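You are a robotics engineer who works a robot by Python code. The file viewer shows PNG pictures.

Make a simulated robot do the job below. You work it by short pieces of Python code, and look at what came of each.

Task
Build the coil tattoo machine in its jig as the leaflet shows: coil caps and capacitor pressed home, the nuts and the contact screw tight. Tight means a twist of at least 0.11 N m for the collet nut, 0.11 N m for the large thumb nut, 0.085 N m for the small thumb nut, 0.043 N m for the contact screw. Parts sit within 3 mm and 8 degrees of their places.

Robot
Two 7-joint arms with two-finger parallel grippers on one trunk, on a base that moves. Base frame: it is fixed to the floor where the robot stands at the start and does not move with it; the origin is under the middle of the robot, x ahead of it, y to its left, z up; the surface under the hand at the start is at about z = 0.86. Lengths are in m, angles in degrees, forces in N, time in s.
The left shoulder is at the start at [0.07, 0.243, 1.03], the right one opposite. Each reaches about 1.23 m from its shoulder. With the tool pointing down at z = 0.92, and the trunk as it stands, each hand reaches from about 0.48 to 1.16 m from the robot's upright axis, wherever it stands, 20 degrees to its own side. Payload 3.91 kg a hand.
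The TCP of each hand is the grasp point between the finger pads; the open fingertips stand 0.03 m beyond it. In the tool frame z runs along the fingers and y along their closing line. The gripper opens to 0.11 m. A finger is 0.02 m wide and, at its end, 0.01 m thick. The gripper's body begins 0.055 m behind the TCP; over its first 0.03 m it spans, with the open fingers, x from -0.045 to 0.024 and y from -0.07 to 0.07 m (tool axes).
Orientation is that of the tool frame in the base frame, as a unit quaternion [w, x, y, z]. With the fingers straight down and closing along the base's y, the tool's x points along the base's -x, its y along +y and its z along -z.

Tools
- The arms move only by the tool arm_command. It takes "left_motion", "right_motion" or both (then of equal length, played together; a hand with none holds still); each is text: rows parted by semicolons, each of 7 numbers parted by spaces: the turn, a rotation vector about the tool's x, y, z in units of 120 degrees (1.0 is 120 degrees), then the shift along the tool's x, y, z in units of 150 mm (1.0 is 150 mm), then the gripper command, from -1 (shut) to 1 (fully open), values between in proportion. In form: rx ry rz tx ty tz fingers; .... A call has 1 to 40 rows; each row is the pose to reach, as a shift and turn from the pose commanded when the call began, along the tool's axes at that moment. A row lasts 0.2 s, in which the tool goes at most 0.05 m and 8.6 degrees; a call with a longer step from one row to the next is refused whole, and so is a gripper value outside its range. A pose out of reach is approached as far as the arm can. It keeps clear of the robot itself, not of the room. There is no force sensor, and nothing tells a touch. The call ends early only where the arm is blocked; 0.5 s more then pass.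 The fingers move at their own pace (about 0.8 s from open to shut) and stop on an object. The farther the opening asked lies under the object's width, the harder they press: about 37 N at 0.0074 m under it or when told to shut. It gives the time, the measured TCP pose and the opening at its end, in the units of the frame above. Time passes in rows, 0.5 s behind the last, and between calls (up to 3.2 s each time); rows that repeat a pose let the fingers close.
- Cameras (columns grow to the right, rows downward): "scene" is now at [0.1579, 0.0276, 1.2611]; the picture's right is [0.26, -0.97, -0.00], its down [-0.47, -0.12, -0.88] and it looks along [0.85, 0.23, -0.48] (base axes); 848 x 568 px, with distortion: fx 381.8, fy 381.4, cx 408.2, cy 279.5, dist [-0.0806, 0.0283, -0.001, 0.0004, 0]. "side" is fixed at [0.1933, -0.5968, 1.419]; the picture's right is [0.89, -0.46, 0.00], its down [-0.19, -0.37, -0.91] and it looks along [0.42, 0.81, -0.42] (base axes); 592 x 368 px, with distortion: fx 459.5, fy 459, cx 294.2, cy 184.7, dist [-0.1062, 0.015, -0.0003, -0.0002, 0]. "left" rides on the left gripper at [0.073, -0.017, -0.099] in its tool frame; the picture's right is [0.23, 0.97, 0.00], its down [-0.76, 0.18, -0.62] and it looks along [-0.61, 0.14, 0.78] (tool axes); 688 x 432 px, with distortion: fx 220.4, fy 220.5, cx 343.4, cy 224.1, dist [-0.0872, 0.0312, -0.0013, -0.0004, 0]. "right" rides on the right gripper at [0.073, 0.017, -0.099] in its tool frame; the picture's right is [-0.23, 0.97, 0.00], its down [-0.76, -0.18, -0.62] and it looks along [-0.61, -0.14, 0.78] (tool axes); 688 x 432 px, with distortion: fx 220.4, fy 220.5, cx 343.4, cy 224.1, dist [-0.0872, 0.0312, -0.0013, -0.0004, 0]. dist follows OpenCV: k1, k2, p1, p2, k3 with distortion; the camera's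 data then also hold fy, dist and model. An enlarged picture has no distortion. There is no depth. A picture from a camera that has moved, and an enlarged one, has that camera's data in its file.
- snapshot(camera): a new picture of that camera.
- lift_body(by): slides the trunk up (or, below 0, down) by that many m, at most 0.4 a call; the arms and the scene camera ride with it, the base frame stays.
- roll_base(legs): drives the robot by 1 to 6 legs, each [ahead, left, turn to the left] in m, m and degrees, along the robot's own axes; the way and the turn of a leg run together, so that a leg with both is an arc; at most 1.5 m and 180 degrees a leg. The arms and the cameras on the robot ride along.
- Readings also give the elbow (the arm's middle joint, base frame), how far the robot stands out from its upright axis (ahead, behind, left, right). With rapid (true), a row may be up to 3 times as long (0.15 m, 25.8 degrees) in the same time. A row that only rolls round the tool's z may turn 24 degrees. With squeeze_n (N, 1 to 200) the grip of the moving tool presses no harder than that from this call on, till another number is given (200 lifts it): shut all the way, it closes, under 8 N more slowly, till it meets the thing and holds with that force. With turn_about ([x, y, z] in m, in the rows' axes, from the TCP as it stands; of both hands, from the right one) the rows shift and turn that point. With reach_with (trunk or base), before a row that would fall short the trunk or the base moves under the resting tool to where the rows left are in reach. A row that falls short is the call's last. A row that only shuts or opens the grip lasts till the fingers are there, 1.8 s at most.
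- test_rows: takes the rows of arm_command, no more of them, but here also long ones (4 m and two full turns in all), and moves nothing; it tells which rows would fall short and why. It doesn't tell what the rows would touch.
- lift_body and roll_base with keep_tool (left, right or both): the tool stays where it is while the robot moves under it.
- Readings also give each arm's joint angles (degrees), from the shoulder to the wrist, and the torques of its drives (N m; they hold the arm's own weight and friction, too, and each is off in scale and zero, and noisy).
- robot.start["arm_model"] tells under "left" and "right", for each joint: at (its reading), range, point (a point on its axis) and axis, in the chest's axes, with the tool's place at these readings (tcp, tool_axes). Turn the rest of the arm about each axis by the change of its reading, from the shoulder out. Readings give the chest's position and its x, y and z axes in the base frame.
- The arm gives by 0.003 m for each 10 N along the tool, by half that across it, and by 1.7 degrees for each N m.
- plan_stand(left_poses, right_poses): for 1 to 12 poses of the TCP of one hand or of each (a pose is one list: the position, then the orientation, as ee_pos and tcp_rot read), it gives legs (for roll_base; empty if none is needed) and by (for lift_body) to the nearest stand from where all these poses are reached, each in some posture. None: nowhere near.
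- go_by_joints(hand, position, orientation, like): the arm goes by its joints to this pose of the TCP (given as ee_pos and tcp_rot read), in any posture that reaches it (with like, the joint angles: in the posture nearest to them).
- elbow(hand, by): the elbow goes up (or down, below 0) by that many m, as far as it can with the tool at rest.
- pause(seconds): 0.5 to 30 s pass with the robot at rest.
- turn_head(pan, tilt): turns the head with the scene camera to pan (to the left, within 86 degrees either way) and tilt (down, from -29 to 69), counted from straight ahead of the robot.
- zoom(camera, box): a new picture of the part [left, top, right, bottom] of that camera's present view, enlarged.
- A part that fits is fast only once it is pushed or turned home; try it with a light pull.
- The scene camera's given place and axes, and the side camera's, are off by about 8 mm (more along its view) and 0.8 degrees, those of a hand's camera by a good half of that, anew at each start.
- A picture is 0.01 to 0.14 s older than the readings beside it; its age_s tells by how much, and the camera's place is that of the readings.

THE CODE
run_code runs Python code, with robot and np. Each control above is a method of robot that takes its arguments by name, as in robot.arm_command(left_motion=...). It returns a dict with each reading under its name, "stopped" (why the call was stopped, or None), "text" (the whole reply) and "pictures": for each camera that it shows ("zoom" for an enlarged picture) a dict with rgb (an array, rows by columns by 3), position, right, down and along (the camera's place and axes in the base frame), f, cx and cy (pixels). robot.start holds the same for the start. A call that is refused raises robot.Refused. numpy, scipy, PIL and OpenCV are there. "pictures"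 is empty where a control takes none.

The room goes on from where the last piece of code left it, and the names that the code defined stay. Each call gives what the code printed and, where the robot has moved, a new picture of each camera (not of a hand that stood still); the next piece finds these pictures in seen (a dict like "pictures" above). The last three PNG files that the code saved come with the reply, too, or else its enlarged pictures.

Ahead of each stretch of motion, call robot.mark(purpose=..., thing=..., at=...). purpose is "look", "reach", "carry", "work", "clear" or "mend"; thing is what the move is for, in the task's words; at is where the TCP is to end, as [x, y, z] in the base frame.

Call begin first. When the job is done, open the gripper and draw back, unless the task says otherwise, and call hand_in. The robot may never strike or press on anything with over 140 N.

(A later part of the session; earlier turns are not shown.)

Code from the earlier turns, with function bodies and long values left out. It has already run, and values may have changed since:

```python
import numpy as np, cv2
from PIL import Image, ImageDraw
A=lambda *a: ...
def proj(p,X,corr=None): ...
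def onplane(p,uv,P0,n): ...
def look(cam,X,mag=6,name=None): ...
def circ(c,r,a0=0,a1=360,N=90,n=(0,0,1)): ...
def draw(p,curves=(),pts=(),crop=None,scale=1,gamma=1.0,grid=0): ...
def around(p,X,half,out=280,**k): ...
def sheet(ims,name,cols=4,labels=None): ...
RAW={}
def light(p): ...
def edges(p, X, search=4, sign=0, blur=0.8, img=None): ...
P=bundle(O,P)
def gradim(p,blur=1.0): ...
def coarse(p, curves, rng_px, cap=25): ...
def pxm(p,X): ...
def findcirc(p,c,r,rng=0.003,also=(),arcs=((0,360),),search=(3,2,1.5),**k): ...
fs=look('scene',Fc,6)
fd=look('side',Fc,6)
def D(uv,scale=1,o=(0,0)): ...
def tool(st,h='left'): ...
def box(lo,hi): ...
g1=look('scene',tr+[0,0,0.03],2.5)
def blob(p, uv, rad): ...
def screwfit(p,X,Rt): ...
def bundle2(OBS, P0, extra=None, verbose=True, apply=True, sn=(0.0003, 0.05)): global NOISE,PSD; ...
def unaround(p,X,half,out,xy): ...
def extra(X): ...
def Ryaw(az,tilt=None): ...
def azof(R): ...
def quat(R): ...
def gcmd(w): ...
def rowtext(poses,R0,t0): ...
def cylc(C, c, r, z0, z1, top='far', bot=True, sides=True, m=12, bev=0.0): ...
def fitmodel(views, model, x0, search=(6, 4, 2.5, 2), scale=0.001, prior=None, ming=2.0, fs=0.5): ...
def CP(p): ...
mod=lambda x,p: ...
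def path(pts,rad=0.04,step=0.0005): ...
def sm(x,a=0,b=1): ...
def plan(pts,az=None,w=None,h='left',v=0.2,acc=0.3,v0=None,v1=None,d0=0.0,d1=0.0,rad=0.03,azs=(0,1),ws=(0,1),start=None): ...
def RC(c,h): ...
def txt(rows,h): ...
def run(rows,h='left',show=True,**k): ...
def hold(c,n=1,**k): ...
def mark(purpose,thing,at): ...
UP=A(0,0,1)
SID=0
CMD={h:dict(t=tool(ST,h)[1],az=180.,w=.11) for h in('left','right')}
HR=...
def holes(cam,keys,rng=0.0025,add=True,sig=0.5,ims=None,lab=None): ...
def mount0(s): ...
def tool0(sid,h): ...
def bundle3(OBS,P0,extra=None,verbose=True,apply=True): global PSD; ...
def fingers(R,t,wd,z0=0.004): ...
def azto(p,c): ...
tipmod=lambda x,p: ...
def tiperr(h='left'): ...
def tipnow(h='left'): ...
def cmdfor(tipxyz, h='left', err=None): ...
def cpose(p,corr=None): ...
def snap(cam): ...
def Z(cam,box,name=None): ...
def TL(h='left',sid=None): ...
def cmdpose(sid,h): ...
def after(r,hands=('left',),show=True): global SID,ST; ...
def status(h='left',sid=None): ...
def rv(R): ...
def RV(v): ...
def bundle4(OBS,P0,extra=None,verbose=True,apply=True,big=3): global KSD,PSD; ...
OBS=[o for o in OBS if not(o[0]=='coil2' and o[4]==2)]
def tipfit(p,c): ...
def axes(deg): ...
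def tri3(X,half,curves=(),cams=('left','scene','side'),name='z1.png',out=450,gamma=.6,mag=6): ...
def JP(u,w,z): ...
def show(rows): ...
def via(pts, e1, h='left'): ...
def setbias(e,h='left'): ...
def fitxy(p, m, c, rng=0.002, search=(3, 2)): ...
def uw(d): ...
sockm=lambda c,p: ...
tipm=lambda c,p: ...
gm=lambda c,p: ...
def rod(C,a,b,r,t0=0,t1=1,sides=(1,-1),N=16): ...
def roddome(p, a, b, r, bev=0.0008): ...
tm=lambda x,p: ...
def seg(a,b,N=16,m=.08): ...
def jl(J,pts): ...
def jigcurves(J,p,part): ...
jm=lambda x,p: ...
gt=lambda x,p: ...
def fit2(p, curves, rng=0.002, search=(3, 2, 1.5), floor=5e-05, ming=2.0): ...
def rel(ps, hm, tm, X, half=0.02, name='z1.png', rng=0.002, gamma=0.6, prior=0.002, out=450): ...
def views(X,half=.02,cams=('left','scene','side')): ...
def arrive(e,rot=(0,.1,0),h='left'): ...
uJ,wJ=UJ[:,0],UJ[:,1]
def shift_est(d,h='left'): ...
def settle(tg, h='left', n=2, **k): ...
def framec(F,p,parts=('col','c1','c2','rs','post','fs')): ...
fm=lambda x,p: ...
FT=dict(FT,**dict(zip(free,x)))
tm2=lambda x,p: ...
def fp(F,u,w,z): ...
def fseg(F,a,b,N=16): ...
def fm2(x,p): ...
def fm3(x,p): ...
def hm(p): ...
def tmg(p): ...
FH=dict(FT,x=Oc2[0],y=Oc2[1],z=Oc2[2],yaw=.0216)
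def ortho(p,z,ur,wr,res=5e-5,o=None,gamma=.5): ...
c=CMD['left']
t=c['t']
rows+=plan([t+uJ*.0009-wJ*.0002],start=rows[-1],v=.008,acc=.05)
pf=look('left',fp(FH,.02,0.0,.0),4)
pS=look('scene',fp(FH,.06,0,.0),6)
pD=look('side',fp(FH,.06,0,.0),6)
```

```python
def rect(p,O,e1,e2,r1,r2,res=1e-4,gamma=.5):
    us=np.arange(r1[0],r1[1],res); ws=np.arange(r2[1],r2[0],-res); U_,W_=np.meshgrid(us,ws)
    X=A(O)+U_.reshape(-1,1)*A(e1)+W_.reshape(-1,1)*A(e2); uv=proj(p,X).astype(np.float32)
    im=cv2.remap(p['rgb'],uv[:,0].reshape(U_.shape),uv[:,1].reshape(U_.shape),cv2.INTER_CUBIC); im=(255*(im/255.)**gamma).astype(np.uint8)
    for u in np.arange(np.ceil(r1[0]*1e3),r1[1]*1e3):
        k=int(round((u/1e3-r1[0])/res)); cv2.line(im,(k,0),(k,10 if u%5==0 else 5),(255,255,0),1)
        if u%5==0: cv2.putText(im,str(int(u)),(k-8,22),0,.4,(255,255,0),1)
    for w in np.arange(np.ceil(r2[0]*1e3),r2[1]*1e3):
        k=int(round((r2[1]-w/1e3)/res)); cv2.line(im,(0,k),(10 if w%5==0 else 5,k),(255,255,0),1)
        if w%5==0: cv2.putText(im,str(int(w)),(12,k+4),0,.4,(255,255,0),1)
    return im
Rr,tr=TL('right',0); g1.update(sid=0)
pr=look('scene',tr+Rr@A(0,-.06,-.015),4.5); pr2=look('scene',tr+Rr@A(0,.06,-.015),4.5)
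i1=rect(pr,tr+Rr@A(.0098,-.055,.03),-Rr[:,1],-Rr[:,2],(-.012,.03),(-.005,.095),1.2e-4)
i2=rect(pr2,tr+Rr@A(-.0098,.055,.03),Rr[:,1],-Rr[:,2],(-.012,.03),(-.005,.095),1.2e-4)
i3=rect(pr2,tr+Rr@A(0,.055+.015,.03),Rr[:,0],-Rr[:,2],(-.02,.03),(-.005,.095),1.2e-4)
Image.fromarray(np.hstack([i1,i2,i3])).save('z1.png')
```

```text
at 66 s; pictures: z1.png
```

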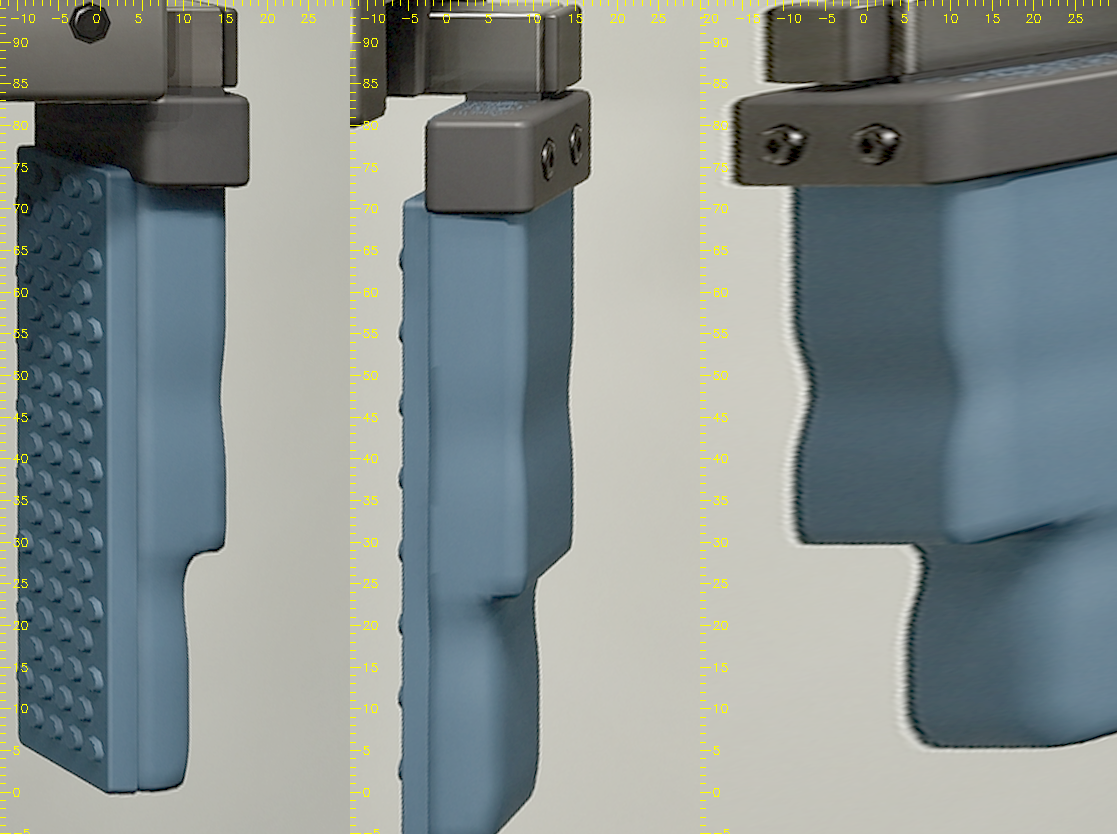

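```python
arrive(A(0,-.0012,.002),(0,0,0))
a=tipnow(); N=P['pink']; b=A(N[0],N[1],.892); ET=A(-.001,0,.0018)
pts=[A(a[0],a[1],1.045),A(b[0],b[1],1.0),b]
rows=plan(via(pts,ET),az=208,w=.040,v0=.08,d0=.03,rad=[.012,.04],azs=(.16,.9),ws=(.2,.8)); show(rows); print([round(q['az']) for q in rows])
print(robot.test_rows(left_motion=txt(rows,'left'))['text'])
mark('reach','collet nut',A(N[0],N[1],.901))
r=run(rows); arrive(ET,(0,.1,0))
ims=[];lab=[]
holes('left',['pink'],rng=.003,ims=ims,lab=lab)
for k in HR:
    uv=proj(RAW['left'],P[k]); print(k,uv.round(0),end='; ')
```

```text
20 [66,1,972] [66,1,986] [66,1,1002] [66,1,1027] [91,-8,1039] [123,-19,1034] [149,-28,1030] [172,-37,1026] [193,-44,1023] [214,-52,1019] [235,-59,1016] [256,-67,1013] [277,-74,1009] [299,-82,1004] [322,-90,995] [343,-98,976] [348,-99,940] [348,-99,912] [348,-99,896] [348,-99,890]
[112, 112, 112, 112, 116, 124, 131, 139, 147, 155, 162, 170, 178, 185, 193, 201, 207, 208, 208, 208]
every row is in reach
#28 t=71.7 left cmd [542.8 106.5 920.2] az 208.0 read-cmd [-1.2 -1.5  2.9] [-0.28  0.17  0.02] cam-cmd [-1.8 -1.7  2. ] [-0.18  0.13  0.02] w 0.0396 stopped None
   q [105.1, 45.4, -94.7, 132.4, 101.7, -87.2, 114.3] tq [31.26, -3.39, 15.05, -1.54, -0.12, -0.06, 0.17] chest z 1.0299 [280.0, -60.0]
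left pink [1.32 0.85 0.  ] 4.57 0.11 
pink [342. 180.]; brass1 [244. 146.]; brass2 [-704. -208.]; grey [141. 114.]; cap1 [384. 265.]; cap2 [315. 249.]; washer [238. 228.]; spacer [157. 210.]; coil1 [355. 319.]; coil2 [295. 308.]; grip [337. 358.]; collet [241. 320.]; socket [559. 326.]; capac [231. 290.];
at 72 s; pictures: scene, left, side, 458_zoom.png
```

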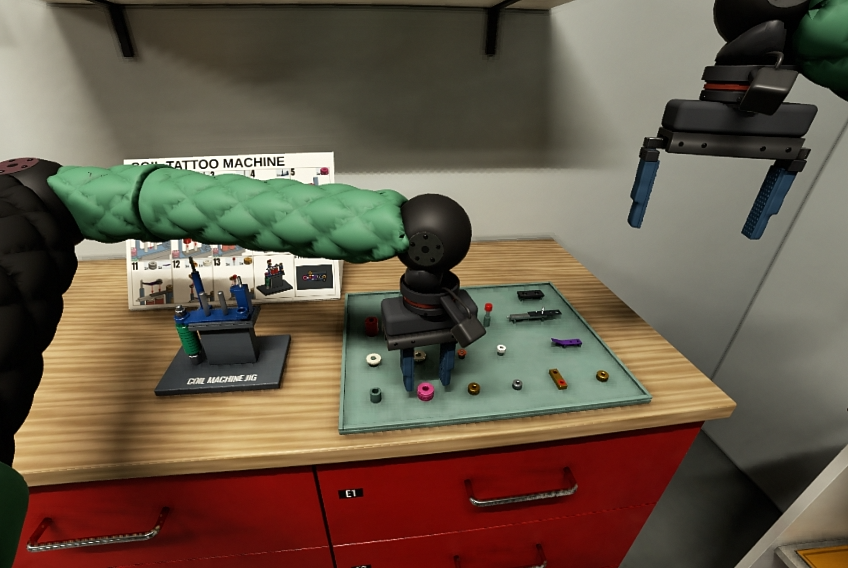

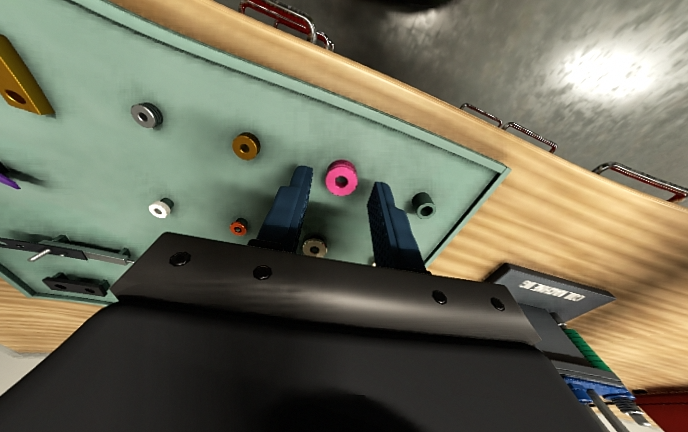

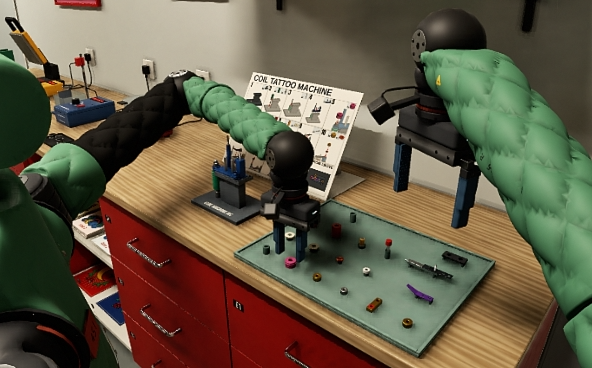

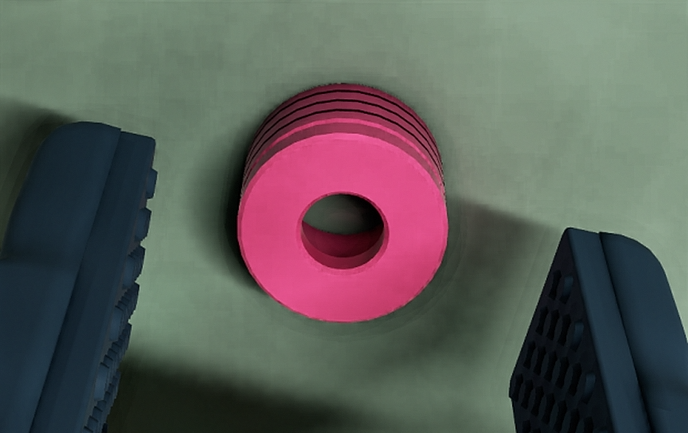

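```python
holes('left',['brass1','grey','washer','spacer'],rng=.003)
def screws(cam,h='left',idx=range(4)):
    R_,t_=TL(h)
    for i in idx:
        X=t_+R_@P[f's{i}']; p=look(cam,X); sh,_=coarse(p,[X+.0023*(np.outer(np.cos(a_:=np.linspace(0,6.28,30)),R_[:,1])+np.outer(np.sin(a_),R_[:,2]))],.002*pxm(p,X))
        X1=onplane(p,proj(p,X)+sh,X,R_[:,0]); uv,r0,e=screwfit(p,X1,R_); ok=abs(r0-.0023)<.00015 and e<8e-5
        print(cam,'screw',i,((uv-proj(p,X))/pxm(p,X)*1e3).round(2),round(r0*1e3,2),round(e*1e3,2),'' if ok else 'REJ')
        if ok: OBS.append((f's{i}',light(p),uv,.6,SID,h))
screws('scene'); screws('side')
old=dict(P); P.update(bundle4(OBS,P,extra)); status(); print('shift',(P['pink']-old['pink'])*1e3,(P['socket']-old['socket'])*1e3)
vj=[look(c,JP(.05,0,.995),5.2) for c in('scene','side')]
FJ=dict(FT,x=.5085,y=.4655,z=.9527,yaw=.0216,c1=.038,c2=.064,ru=.095,pu=.026,pw=.022)
free3=['x','y','z','yaw']
def fmj(x,p):
    F=dict(FJ,**dict(zip(free3,x))); return framec(F,p,('c1','c2','rs','fs','post') if p['cam']=='scene' else ('c2','rs','fs','post'))+rod(CP(p),fp(F,0,0,.010),fp(F,0,0,.017),.0065)
x,e=fitmodel(vj,fmj,[FJ[k] for k in free3],search=(6,4,2,1.5),prior=[.003]*4); FJ.update(zip(free3,x)); print(x*1e3,e)
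sheet([around(p,fp(FJ,.05,0,.04),.065,650,curves=fmj(x,p),gamma=.7) for p in vj],'z1.png')
```

```text
left brass1 [1.21 1.07 0.  ] 2.9 0.19 
left grey [1.06 1.25 0.  ] 2.39 0.12 
left washer [1.16 0.9  0.  ] 2.99 0.19 
left spacer [0.97 1.03 0.  ] 2.95 0.12 
scene screw 0 [-1.95  1.9 ] 3.88 0.02 REJ
scene screw 1 [0.79 0.57] 2.42 0.03 
scene screw 2 [0.52 0.74] 2.32 0.03 
scene screw 3 [0.44 0.74] 2.32 0.03 
side screw 0 [-0.69  0.14] 2.28 0.03 
side screw 1 [-0.79  0.23] 2.32 0.03 
side screw 2 [-1.83 -2.14] 2.48 0.05 REJ
side screw 3 [-0.71  0.33] 2.53 0.1 REJ
scene rot [-0.05 -0.   -0.34] t [-3.8 -8.7 -3.1] sd [0.06 0.05 0.04] [0.6 0.7 0.8] rms 0.41
side rot [-0.46 -0.43 -0.22] t [ 1.5 -0.   4.5] sd [0.05 0.05 0.06] [1.  0.9 1.4] rms 0.48
left rot [-0.35 -0.25 -0.01] t [1.9 2.1 0.1] sd [0.06 0.05 0.04] [0.1 0.2 0.3] rms 0.29
right rot [-0.17  0.62 -0.64] t [-4.2 -1.1 -3.4] sd [0.09 0.05 0.04] [0.1 0.2 0.3] rms 0.67
   #28 est left tip [540.48 105.34 892.39] tcp err [-2.25 -1.06  2.19] deg [-0.13  0.17  0.06] tip err [-2.33 -1.13  2.19]
shift [ 0.1655 -0.09   -0.0242] [ 0.133  -0.1201 -0.0448]
[507.6044 465.2925 953.7101  21.3246] [(0.28, 1.0), (0.36, 1.0)]
at 72 s; pictures: z1.png
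```

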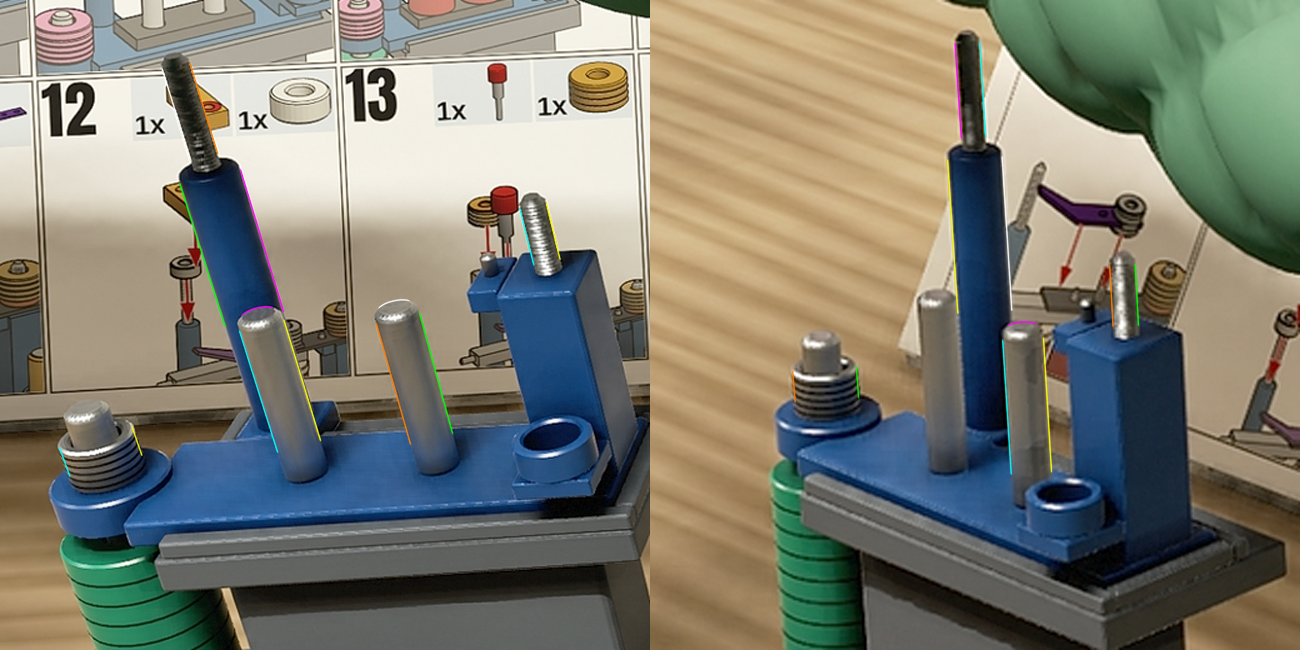

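```python
N=P['pink']; tg=A(N[0],N[1],0.8706)
rows=plan([cmdfor(A(tg[0],tg[1],.886)),cmdfor(tg)],w=.034,v=.06,acc=.2,rad=.003); rows+=hold(rows[-1],1,w=0.0)
r=run(rows,squeeze_n=15); assert .020<r['left_grip_width']<.025
R_,t_=TL(); p=look('left',N); c,rf,e,E=findcirc(p,N,.00458,.002); print('in hand',((c-t_)@R_*1e3).round(2),rf,e); HN=(c-t_)@R_
def FP(u,w,z): return fp(FJ,u,w,z)
EJ=A(-.001,-.0008,.0015)
a=tipnow(); b=FP(0,0,.0245+.0035+.003)
pts=[A(a[0],a[1],.95),FP(.10,-.075,.05),FP(0,-.04,.046),FP(0,0,.043),b]
rows=plan(via(pts,EJ),v0=.06,d0=.01,v1=.06,d1=.04,rad=[.04,.04,.02,.008]); show(rows)
mark('carry','collet nut',FP(0,0,.042))
r=run(rows); arrive(EJ,(-.1,.1,0))
R_,t_=TL(); Nc=t_+R_@HN; Nb=Nc-UP*.0134
ps=tri3(FP(0,0,.027),.026,lambda p: cylc(CP(p),Nb,.0114,Nb[2],Nb[2]+.0138)+rod(CP(p),FP(0,0,.010),FP(0,0,.017),.0065)+[circ(FP(0,0,.009),.0105)],gamma=.7)
```

```text
#29 t=73.9 left cmd [544.3 107.5 898.4] az 208.0 read-cmd [-1.1 -1.8  0.9] [0.08 0.14 0.02] cam-cmd [ 0.5 -2.2  1. ] [ 0.03  0.09 -0.05] w 0.0221 stopped None
   q [103.4, 45.5, -95.8, 132.6, 99.1, -86.4, 114.4] tq [31.93, -3.36, 15.47, -1.05, 0.0, -0.12, 0.18] chest z 1.0299 [280.0, -60.0]
in hand [-0.15  0.15 19.92] 0.004654895578949454 0.14696712037233672
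18 [347,-98,874] [347,-98,887] [347,-98,911] [330,-96,940] [297,-93,957] [260,-89,967] [223,-86,975] [186,-82,983] [149,-78,991] [112,-73,997] [75,-64,1001] [40,-53,1000] [15,-41,999] [3,-29,998] [0,-19,997] [1,-7,995] [1,1,989] [1,1,983]
#30 t=78.5 left cmd [ 508.6  466.1 1013.2] az 208.0 read-cmd [-0.6 -0.4  2. ] [-0.03  0.11  0.02] cam-cmd [-1.6 -1.   1.5] [-0.02  0.16 -0.07] w 0.0221 stopped None
   q [111.1, 85.7, -88.2, 129.0, 105.9, -106.4, 73.6] tq [13.08, -12.21, 15.03, -2.44, 0.01, -0.12, 0.17] chest z 1.0287 [240.0, -90.0]
at 78 s; pictures: scene, left, side, z1.png
```

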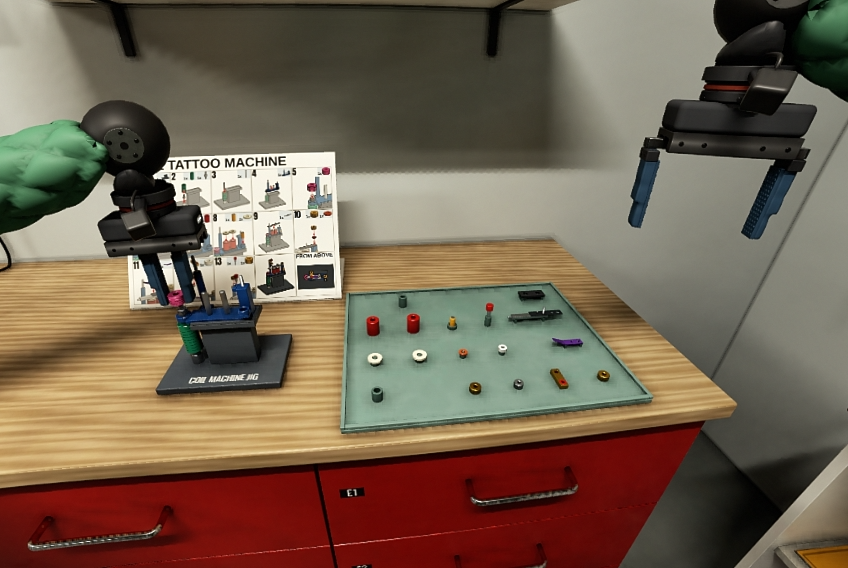

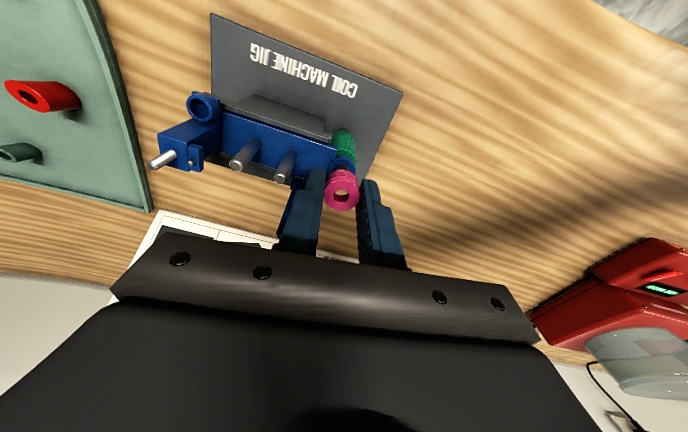

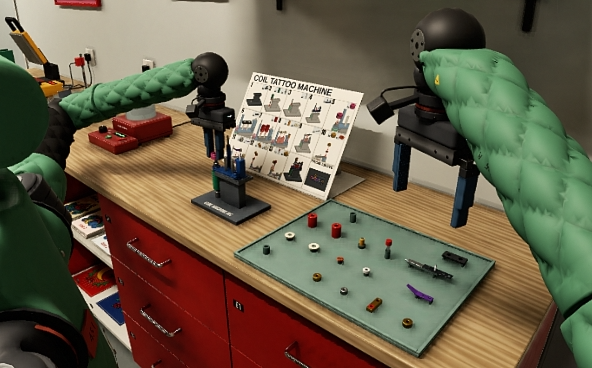

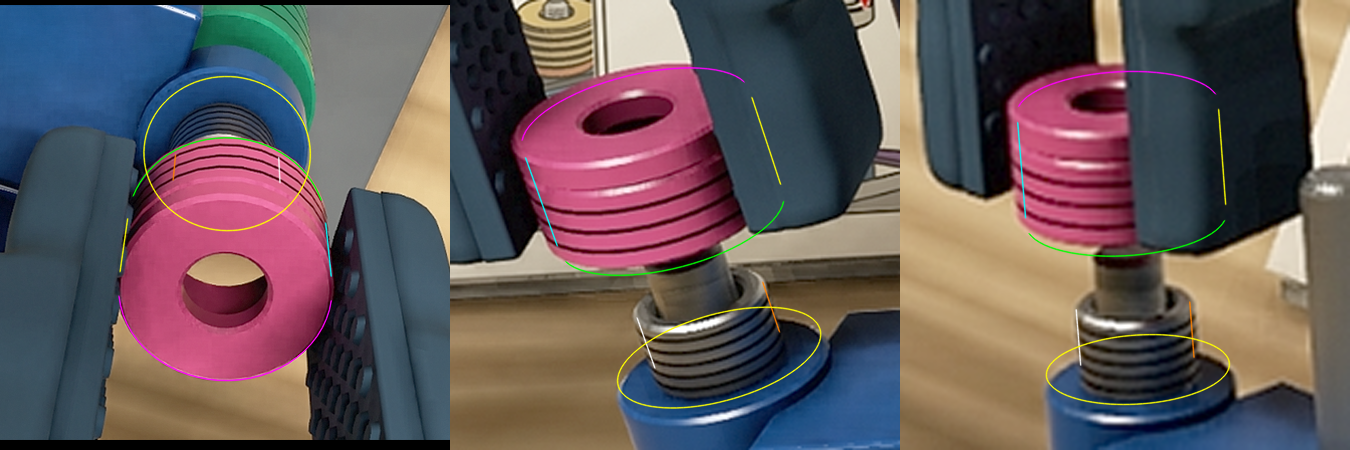

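```python
def bossm(x,p):
    o=fp(FT,0,0,0); az=azto(p,o); 
    return rod(CP(p),o+UP*(x[0]+.0015),o+UP*.0165,x[1],N=10)+[circ(o+UP*(x[0]-.0003),x[2],az+215,az+260,10),circ(o+UP*x[0],x[1],az-70,az+70,20),circ(o+UP*.0003,x[2],az-80,az+10,14)]+rod(CP(p),o+UP*.001,o+UP*.007,x[2],sides=(-1,),N=8)
x,e=fitmodel([fs,fd],bossm,[.008,.0065,.0105],search=(4,2,1.5)); print(x*1e3,e); ZB,RCOL,RB=x
sheet([around(p,fp(FT,0,0,.008),.016,400,curves=bossm(x,p),gamma=.7) for p in (fs,fd)],'z2.png')
def hm(p):
    az=azto(p,Nb)
    if p['cam']=='left': return [circ(Nc,.00458,N=40),circ(Nb+UP*.0003,.0112,az-55,az+55,20)]
    c=[circ(Nc,.00458,N=40)] if p['cam']=='scene' else [circ(Nc,.00458,az+200,az+330,20)]
    return c+[circ(Nb+UP*.0004,.0112,az-80,az+(30 if p['cam']=='scene' else -10),20)]+rod(CP(p),Nb,Nb+UP*.013,.0114,.1,.9,sides=(-1,))
def colm(p):
    o=FP(0,0,0); az=azto(p,o)
    if p['cam']=='left': return [circ(o+UP*ZB,RCOL,az-75,az+75,24),circ(o+UP*.0003,RB,az-50,az+20,14)]
    return rod(CP(p),o+UP*.0095,o+UP*.0165,RCOL,N=10)+[circ(o+UP*ZB,RCOL,az-70,az+70,20)]+rod(CP(p),o+UP*.001,o+UP*.007,RB,sides=(-1,),N=8)
d=rel(views(FP(0,0,.025),.024),hm,colm,FP(0,0,.025),.024,gamma=.7)
print('nut bottom off collet axis',uw(Nb+d-FP(0,0,0)))
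```

```text
[ 7.7079  6.8481 10.7617] [(0.24, 1.0), (0.53, 1.0)]
  left: held [-0.    0.11] rms 0.51 inl 0.71 fixed [-0.44 -0.08] rms 0.53 inl 0.64 resid [-0.27  0.28] sd [0.1  0.09]
  scene: held [-1.02 -0.63] rms 0.36 inl 0.66 fixed [-0.5  -1.44] rms 0.31 inl 0.73 resid [0.2  0.69] sd [0.1 0.1]
  side: held [-1.03 -0.79] rms 0.28 inl 0.76 fixed [0.19 0.09] rms 0.23 inl 0.82 resid [-0.51 -0.74] sd [0.11 0.12]
  rel (u,w,z) [-0.62 -0.4   0.11] sd [0.09 0.11 0.12]
nut bottom off collet axis [-0.79 -0.24 27.79]
at 78 s; pictures: z2.png, z1.png
```

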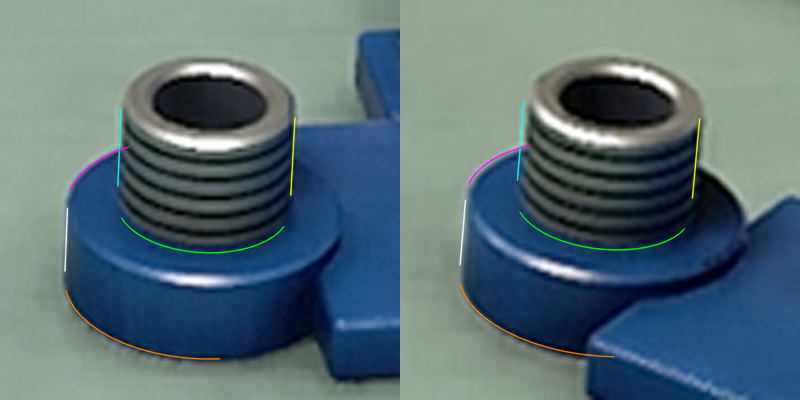

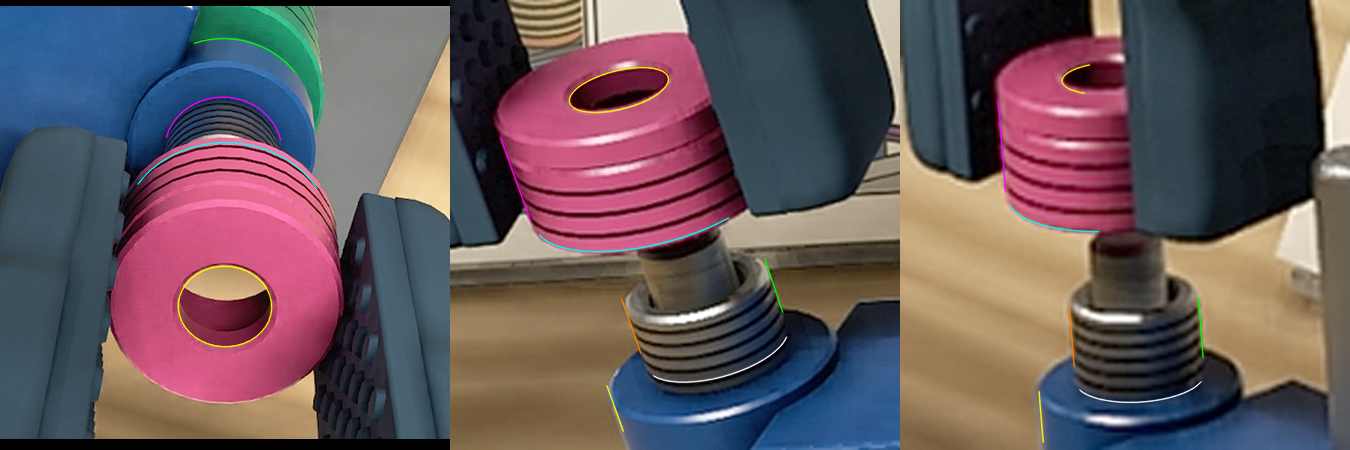

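```python
def colm(p):
    o=FP(0,0,0); az=azto(p,o)
    if p['cam']=='left': return [circ(o+UP*ZB,RCOL,az-75,az+75,24),circ(o+UP*.0003,RB,az-50,az+20,14)]
    return rod(CP(p),o+UP*.0095,o+UP*.0165,RCOL,N=10)+[circ(o+UP*(ZB-.0003),RB,az+215,az+260,14),circ(o+UP*.0003,RB,az-80,az-10,14)]+rod(CP(p),o+UP*.001,o+UP*.007,RB,sides=(-1,),N=8)
d=rel(views(FP(0,0,.025),.024),hm,colm,FP(0,0,.022),.026,gamma=.7,rng=.0012)
off=uw(Nb+d-FP(0,0,0)); print('nut bottom off collet axis',off)
```

```text
left: held [-0.    0.11] rms 0.51 inl 0.71 fixed [-0.45 -0.04] rms 0.52 inl 0.64 resid [-0.11  0.06] sd [0.1  0.09]
  scene: held [-1.02 -0.63] rms 0.36 inl 0.66 fixed [0.08 0.47] rms 0.34 inl 0.66 resid [-0.06 -0.13] sd [0.1 0.1]
  side: held [-1.03 -0.79] rms 0.28 inl 0.76 fixed [0.2  0.31] rms 0.25 inl 0.80 resid [-0.16  0.29] sd [0.11 0.13]
  rel (u,w,z) [-0.26 -1.02  1.74] sd [0.09 0.11 0.12]
nut bottom off collet axis [-0.43 -0.87 29.41]
at 78 s; pictures: z1.png
```

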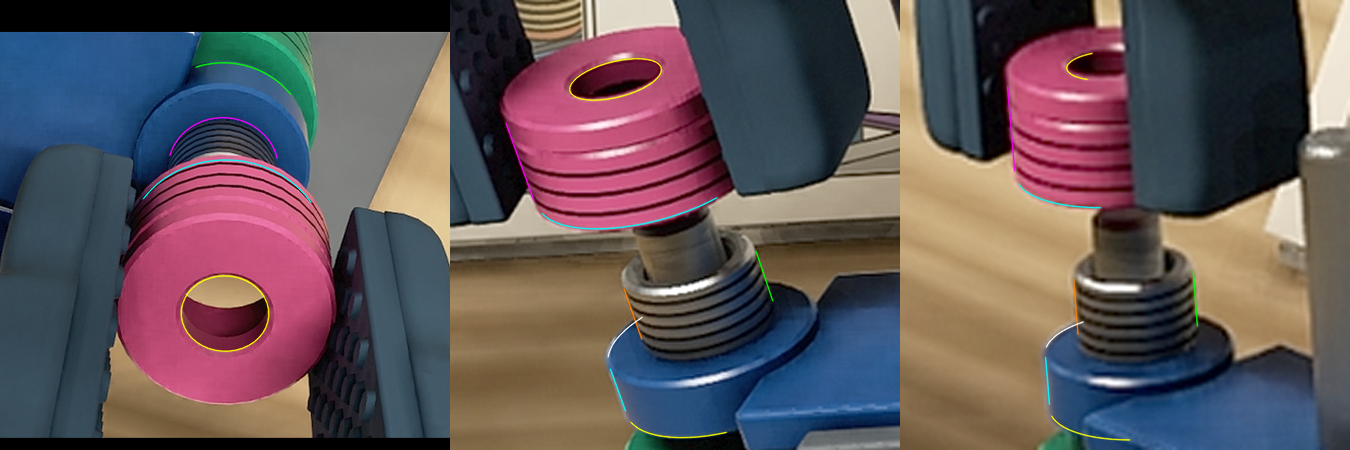

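```python
shift_est(d); NB=lambda: (lambda R,t: t+R@HN-UP*.0134)(*TL())
def nutz(name='z1.png',z=None):
    global Nc,Nb
    Nb=NB() if z is None else FP(0,0,z); Nc=Nb+UP*.0134
a=tipnow(); tg=a+(FP(0,0,.0145)-NB())
rows=settle(tg,v=.015,acc=.08); r=run(rows)
Nb=NB(); Nc=Nb+UP*.0134
def colm(p):
    o=FP(0,0,0); az=azto(p,o)
    if p['cam']=='left': return [circ(o+UP*(ZB-.0003),RB,az-50,az+20,24),circ(o+UP*.0003,RB,az-50,az+20,14)]
    return [circ(o+UP*.0003,RB,az-80,az-10,14)]+rod(CP(p),o+UP*.001,o+UP*.007,RB,sides=(-1,),N=8)
d=rel(views(FP(0,0,.017),.024),hm,colm,FP(0,0,.017),.024,gamma=.7,rng=.003)
print('nut bottom',uw(Nb+d-FP(0,0,0)))
```

```text
#31 t=80.3 left cmd [509.6 466.  998.3] az 208.0 read-cmd [-1.5 -0.6  1.2] [-0.03  0.11  0.02] cam-cmd [-1.8  0.3  1.8] [ 0.02  0.1  -0.07] w 0.0221 stopped None
   q [109.8, 86.2, -88.6, 129.5, 104.7, -105.2, 73.3] tq [13.31, -12.12, 14.97, -1.69, -0.09, -0.04, 0.2] chest z 1.0287 [240.0, -100.0]
  left: held [-0.02  0.13] rms 0.50 inl 0.71 fixed [0.34 2.31] rms 0.46 inl 0.71 resid [ 0.29 -0.39] sd [0.11 0.08]
  scene: held [-0.38 -0.33] rms 0.35 inl 0.68 fixed [0.12 0.45] rms 0.19 inl 0.87 resid [-0.36 -0.29] sd [0.09 0.09]
  side: held [-0.02 -0.27] rms 0.29 inl 0.75 fixed [0.24 0.44] rms 0.26 inl 0.79 resid [1.14 0.21] sd [0.12 0.13]
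  rel (u,w,z) [ 1.71 -2.98  2.38] sd [0.1  0.12 0.13]
nut bottom [ 1.71 -2.98 16.88]
at 80 s; pictures: scene, left, side, z1.png
```

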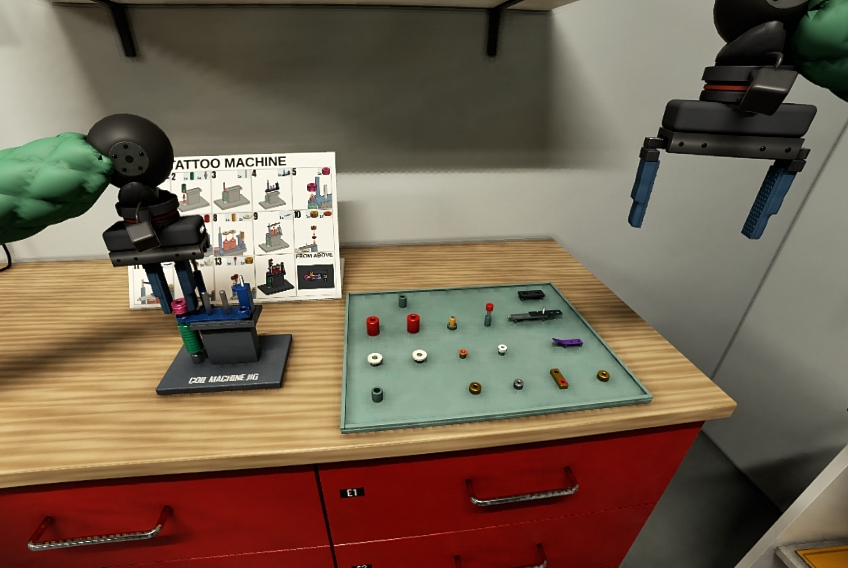

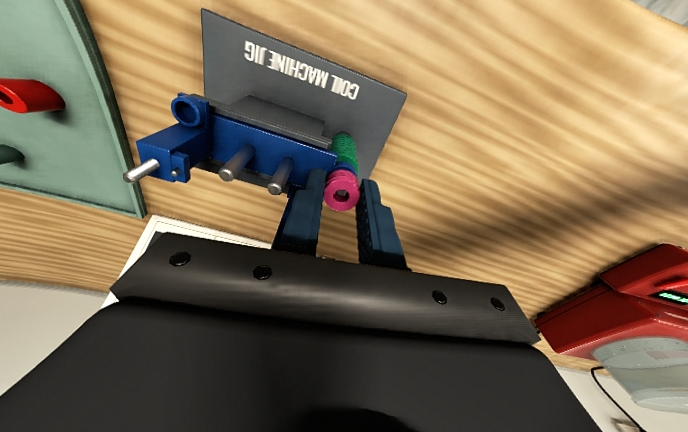

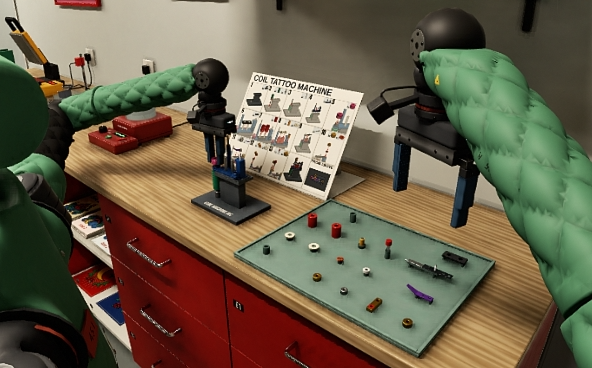

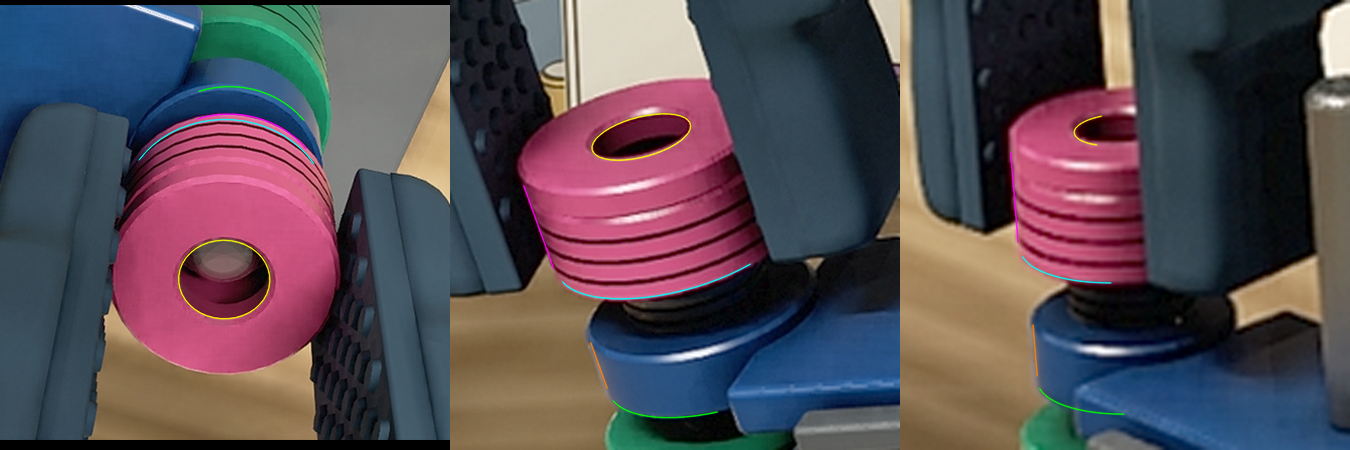

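```python
shift_est(UP*.0008-uJ*.0003)
a=tipnow(); tg=a+(FP(0,0,.0100)-NB())
rows=plan([cmdfor(tg)],v=.01,acc=.05); r=run(rows)
Nb=NB(); Nc=Nb+UP*.0134
d=rel(views(FP(0,0,.015),.024,('scene','side')),hm,colm,FP(0,0,.015),.022,gamma=.7,rng=.003,prior=.0015)
print('nut bottom',uw(Nb+d-FP(0,0,0)))
tri3(FP(0,0,.017),.02,cams=('left',),name='z2.png');
```

```text
#32 t=81.4 left cmd [509.7 465.7 993. ] az 208.0 read-cmd [-1.2 -0.   3.8] [-0.17  0.19  0.24] cam-cmd [-1.8 -0.9  2.3] [ 0.07  0.18 -0.08] w 0.0221 stopped None
   q [109.5, 86.3, -88.8, 129.7, 104.3, -104.8, 73.4] tq [12.03, -12.35, 13.95, -1.71, -0.07, 0.34, 0.13] chest z 1.0287 [240.0, -90.0]
  scene: held [-0.24 -0.36] rms 0.35 inl 0.67 fixed [0.13 0.65] rms 0.19 inl 0.88 resid [-0.02 -0.13] sd [0.09 0.09]
  side: held [-0.12 -0.32] rms 0.26 inl 0.78 fixed [0.07 0.48] rms 0.24 inl 0.82 resid [-0.03  0.19] sd [0.12 0.12]
  rel (u,w,z) [-0.07 -0.06  1.07] sd [0.23 0.28 0.19]
nut bottom [-0.07 -0.06 11.07]
at 81 s; pictures: scene, left, side, z1.png, z2.png
```

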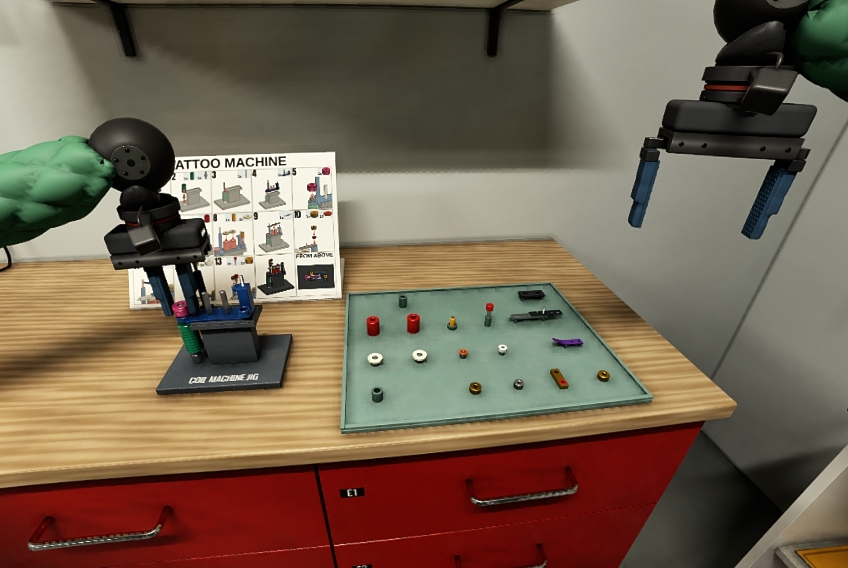

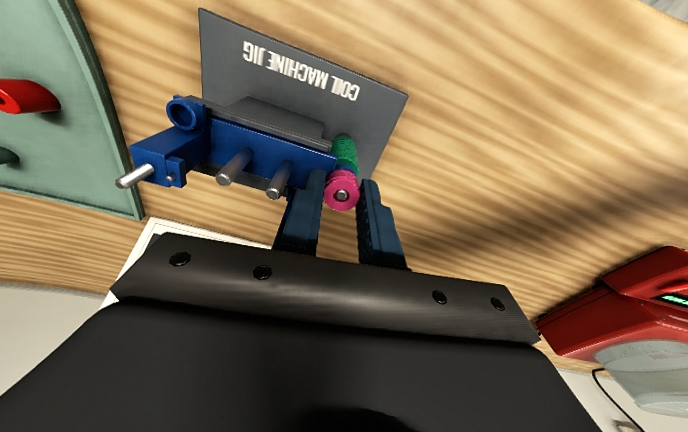

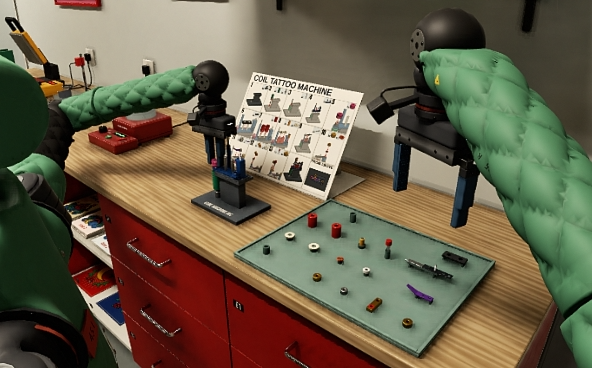

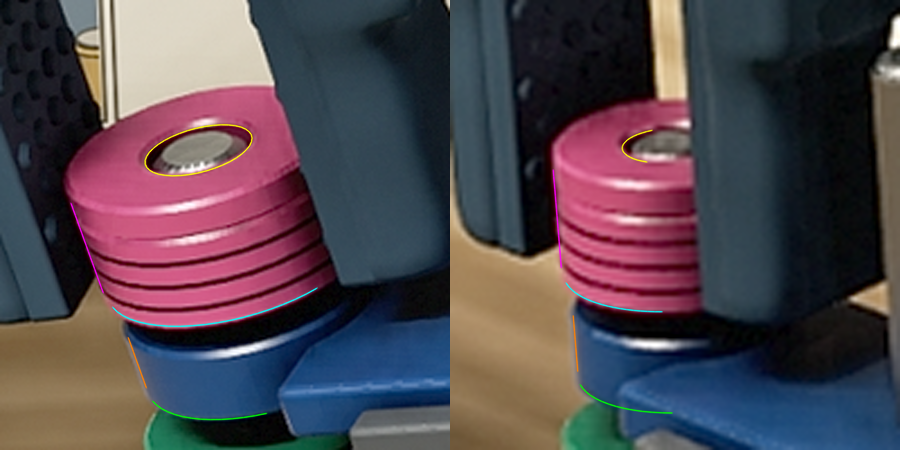

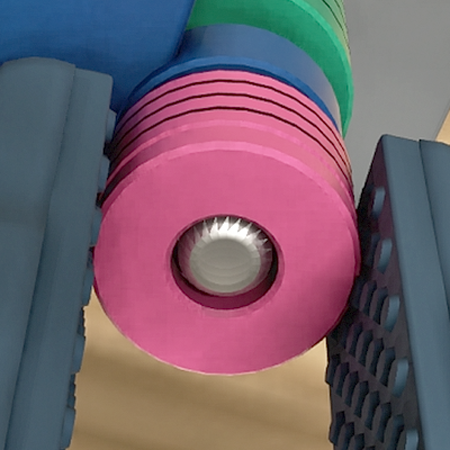

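```python
def turn(c,az,dz=0.0,step=20.):
    n=max(2,int(np.ceil(abs(az-c['az'])/step*1.15))); f=sm(np.arange(1,n+1)/n)*.6+.4*np.arange(1,n+1)/n
    return [dict(c,az=c['az']+(az-c['az'])*k,t=c['t']+UP*dz*k) for k in f]
shift_est(UP*.001)
mark('work','collet nut',CMD['left']['t'])
rows=turn(CMD['left'],95,-.0006); print([round(q['az']) for q in rows]); print(robot.test_rows(left_motion=txt(rows,'left'))['text'])
r=run(rows)
def nutheight(z0,name='z1.png'):
    global Nb,Nc
    Nb=FP(0,0,z0); Nc=Nb+UP*.0134
    ps=tri3(FP(0,0,.016),.022,lambda p: [circ(Nc,.00458),circ(Nb+UP*.0004,.0112)]+colm(p),name=name,gamma=.6); return ps
ps=nutheight(.010)
```

```text
[195, 179, 161, 142, 124, 108, 95]
every row is in reach
#33 t=83.2 left cmd [509.7 465.7 992.4] az 95.0 read-cmd [-1.8 -0.6  3.2] [-0.09  0.24 -0.06] cam-cmd [-1.3 -0.5  3. ] [-0.17  0.15 -0.14] w 0.0221 stopped None
   q [103.8, 86.4, -83.5, 129.8, 103.8, -104.7, -39.8] tq [11.16, -7.48, 13.16, -1.44, -0.58, 0.14, 0.41] chest z 1.0323 [130.0, -210.0]
at 83 s; pictures: scene, left, side, z1.png
```

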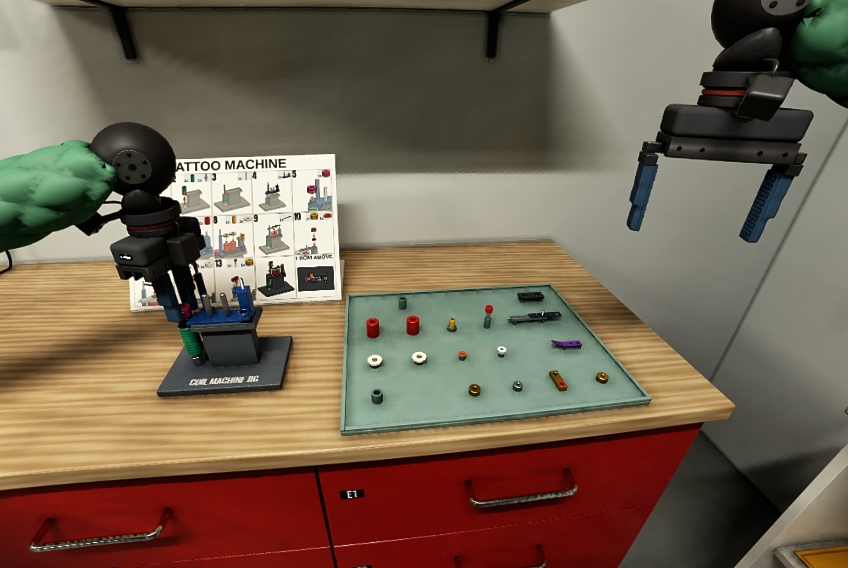

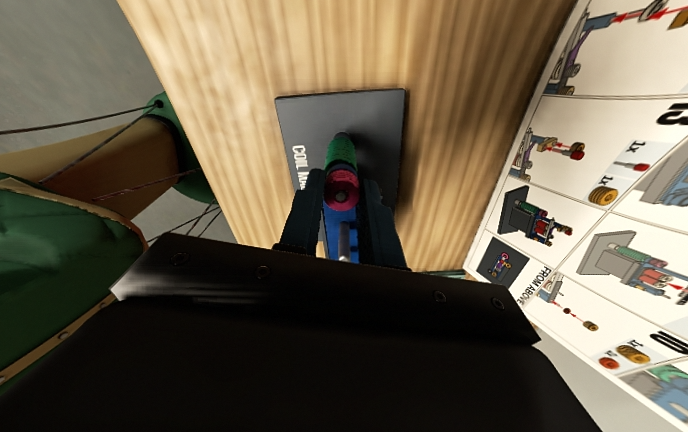

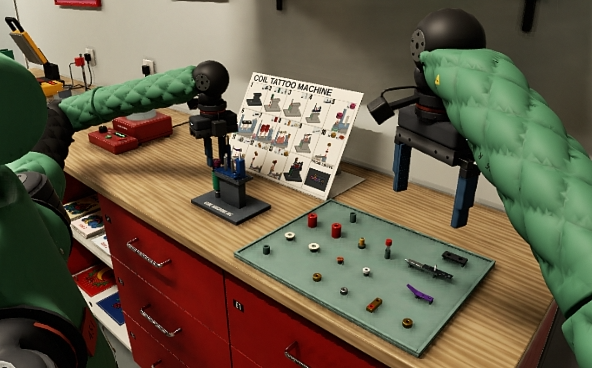

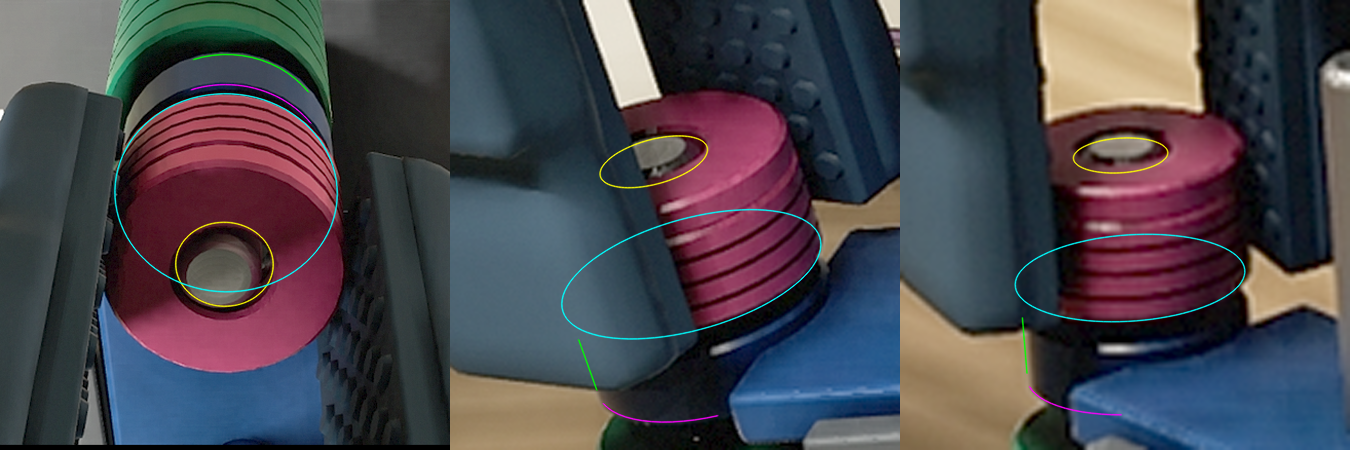

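```python
def tq(n=1,h='left'):
    L=[]
    for i in range(n):
        r=robot.pause(seconds=0.5); L.append(r[h+'_joint torques'])
    return np.array(L)
print(tq(2))
def nutm(p,Nb,arcs):
    az=azto(p,Nb); return [circ(Nb+UP*.0134,.00458,az+arcs[0],az+arcs[1],24),circ(Nb+UP*.0004,.0112,az+arcs[2],az+arcs[3],20),circ(Nb+UP*.0135,.0112,az+arcs[4],az+arcs[5],20)]
for cam,ar in [('scene',(10,170,0,70,100,170)),('side',(0,360,-30,70,100,200))]:
    p=ps[cam]; f=fit2(p,nutm(p,FP(0,0,.010),ar),.0012); print(cam,f['x']*1e3,f['rms'],f['inl'])
tri3(FP(.01,.01,.06),.06,cams=('scene','side'),name='z2.png',out=600,mag=5);
```

```text
[[11.44 -7.09 13.03 -1.85 -0.51 -0.15  0.13]
 [11.45 -7.11 12.97 -2.01 -0.55 -0.21  0.14]]
scene [-0.0153 -0.435 ] 0.39735323458292704 0.6129109549982035
side [ 0.4579 -0.448 ] 0.35837143863745385 0.6606240040286355
at 84 s; pictures: scene, side, z2.png
```

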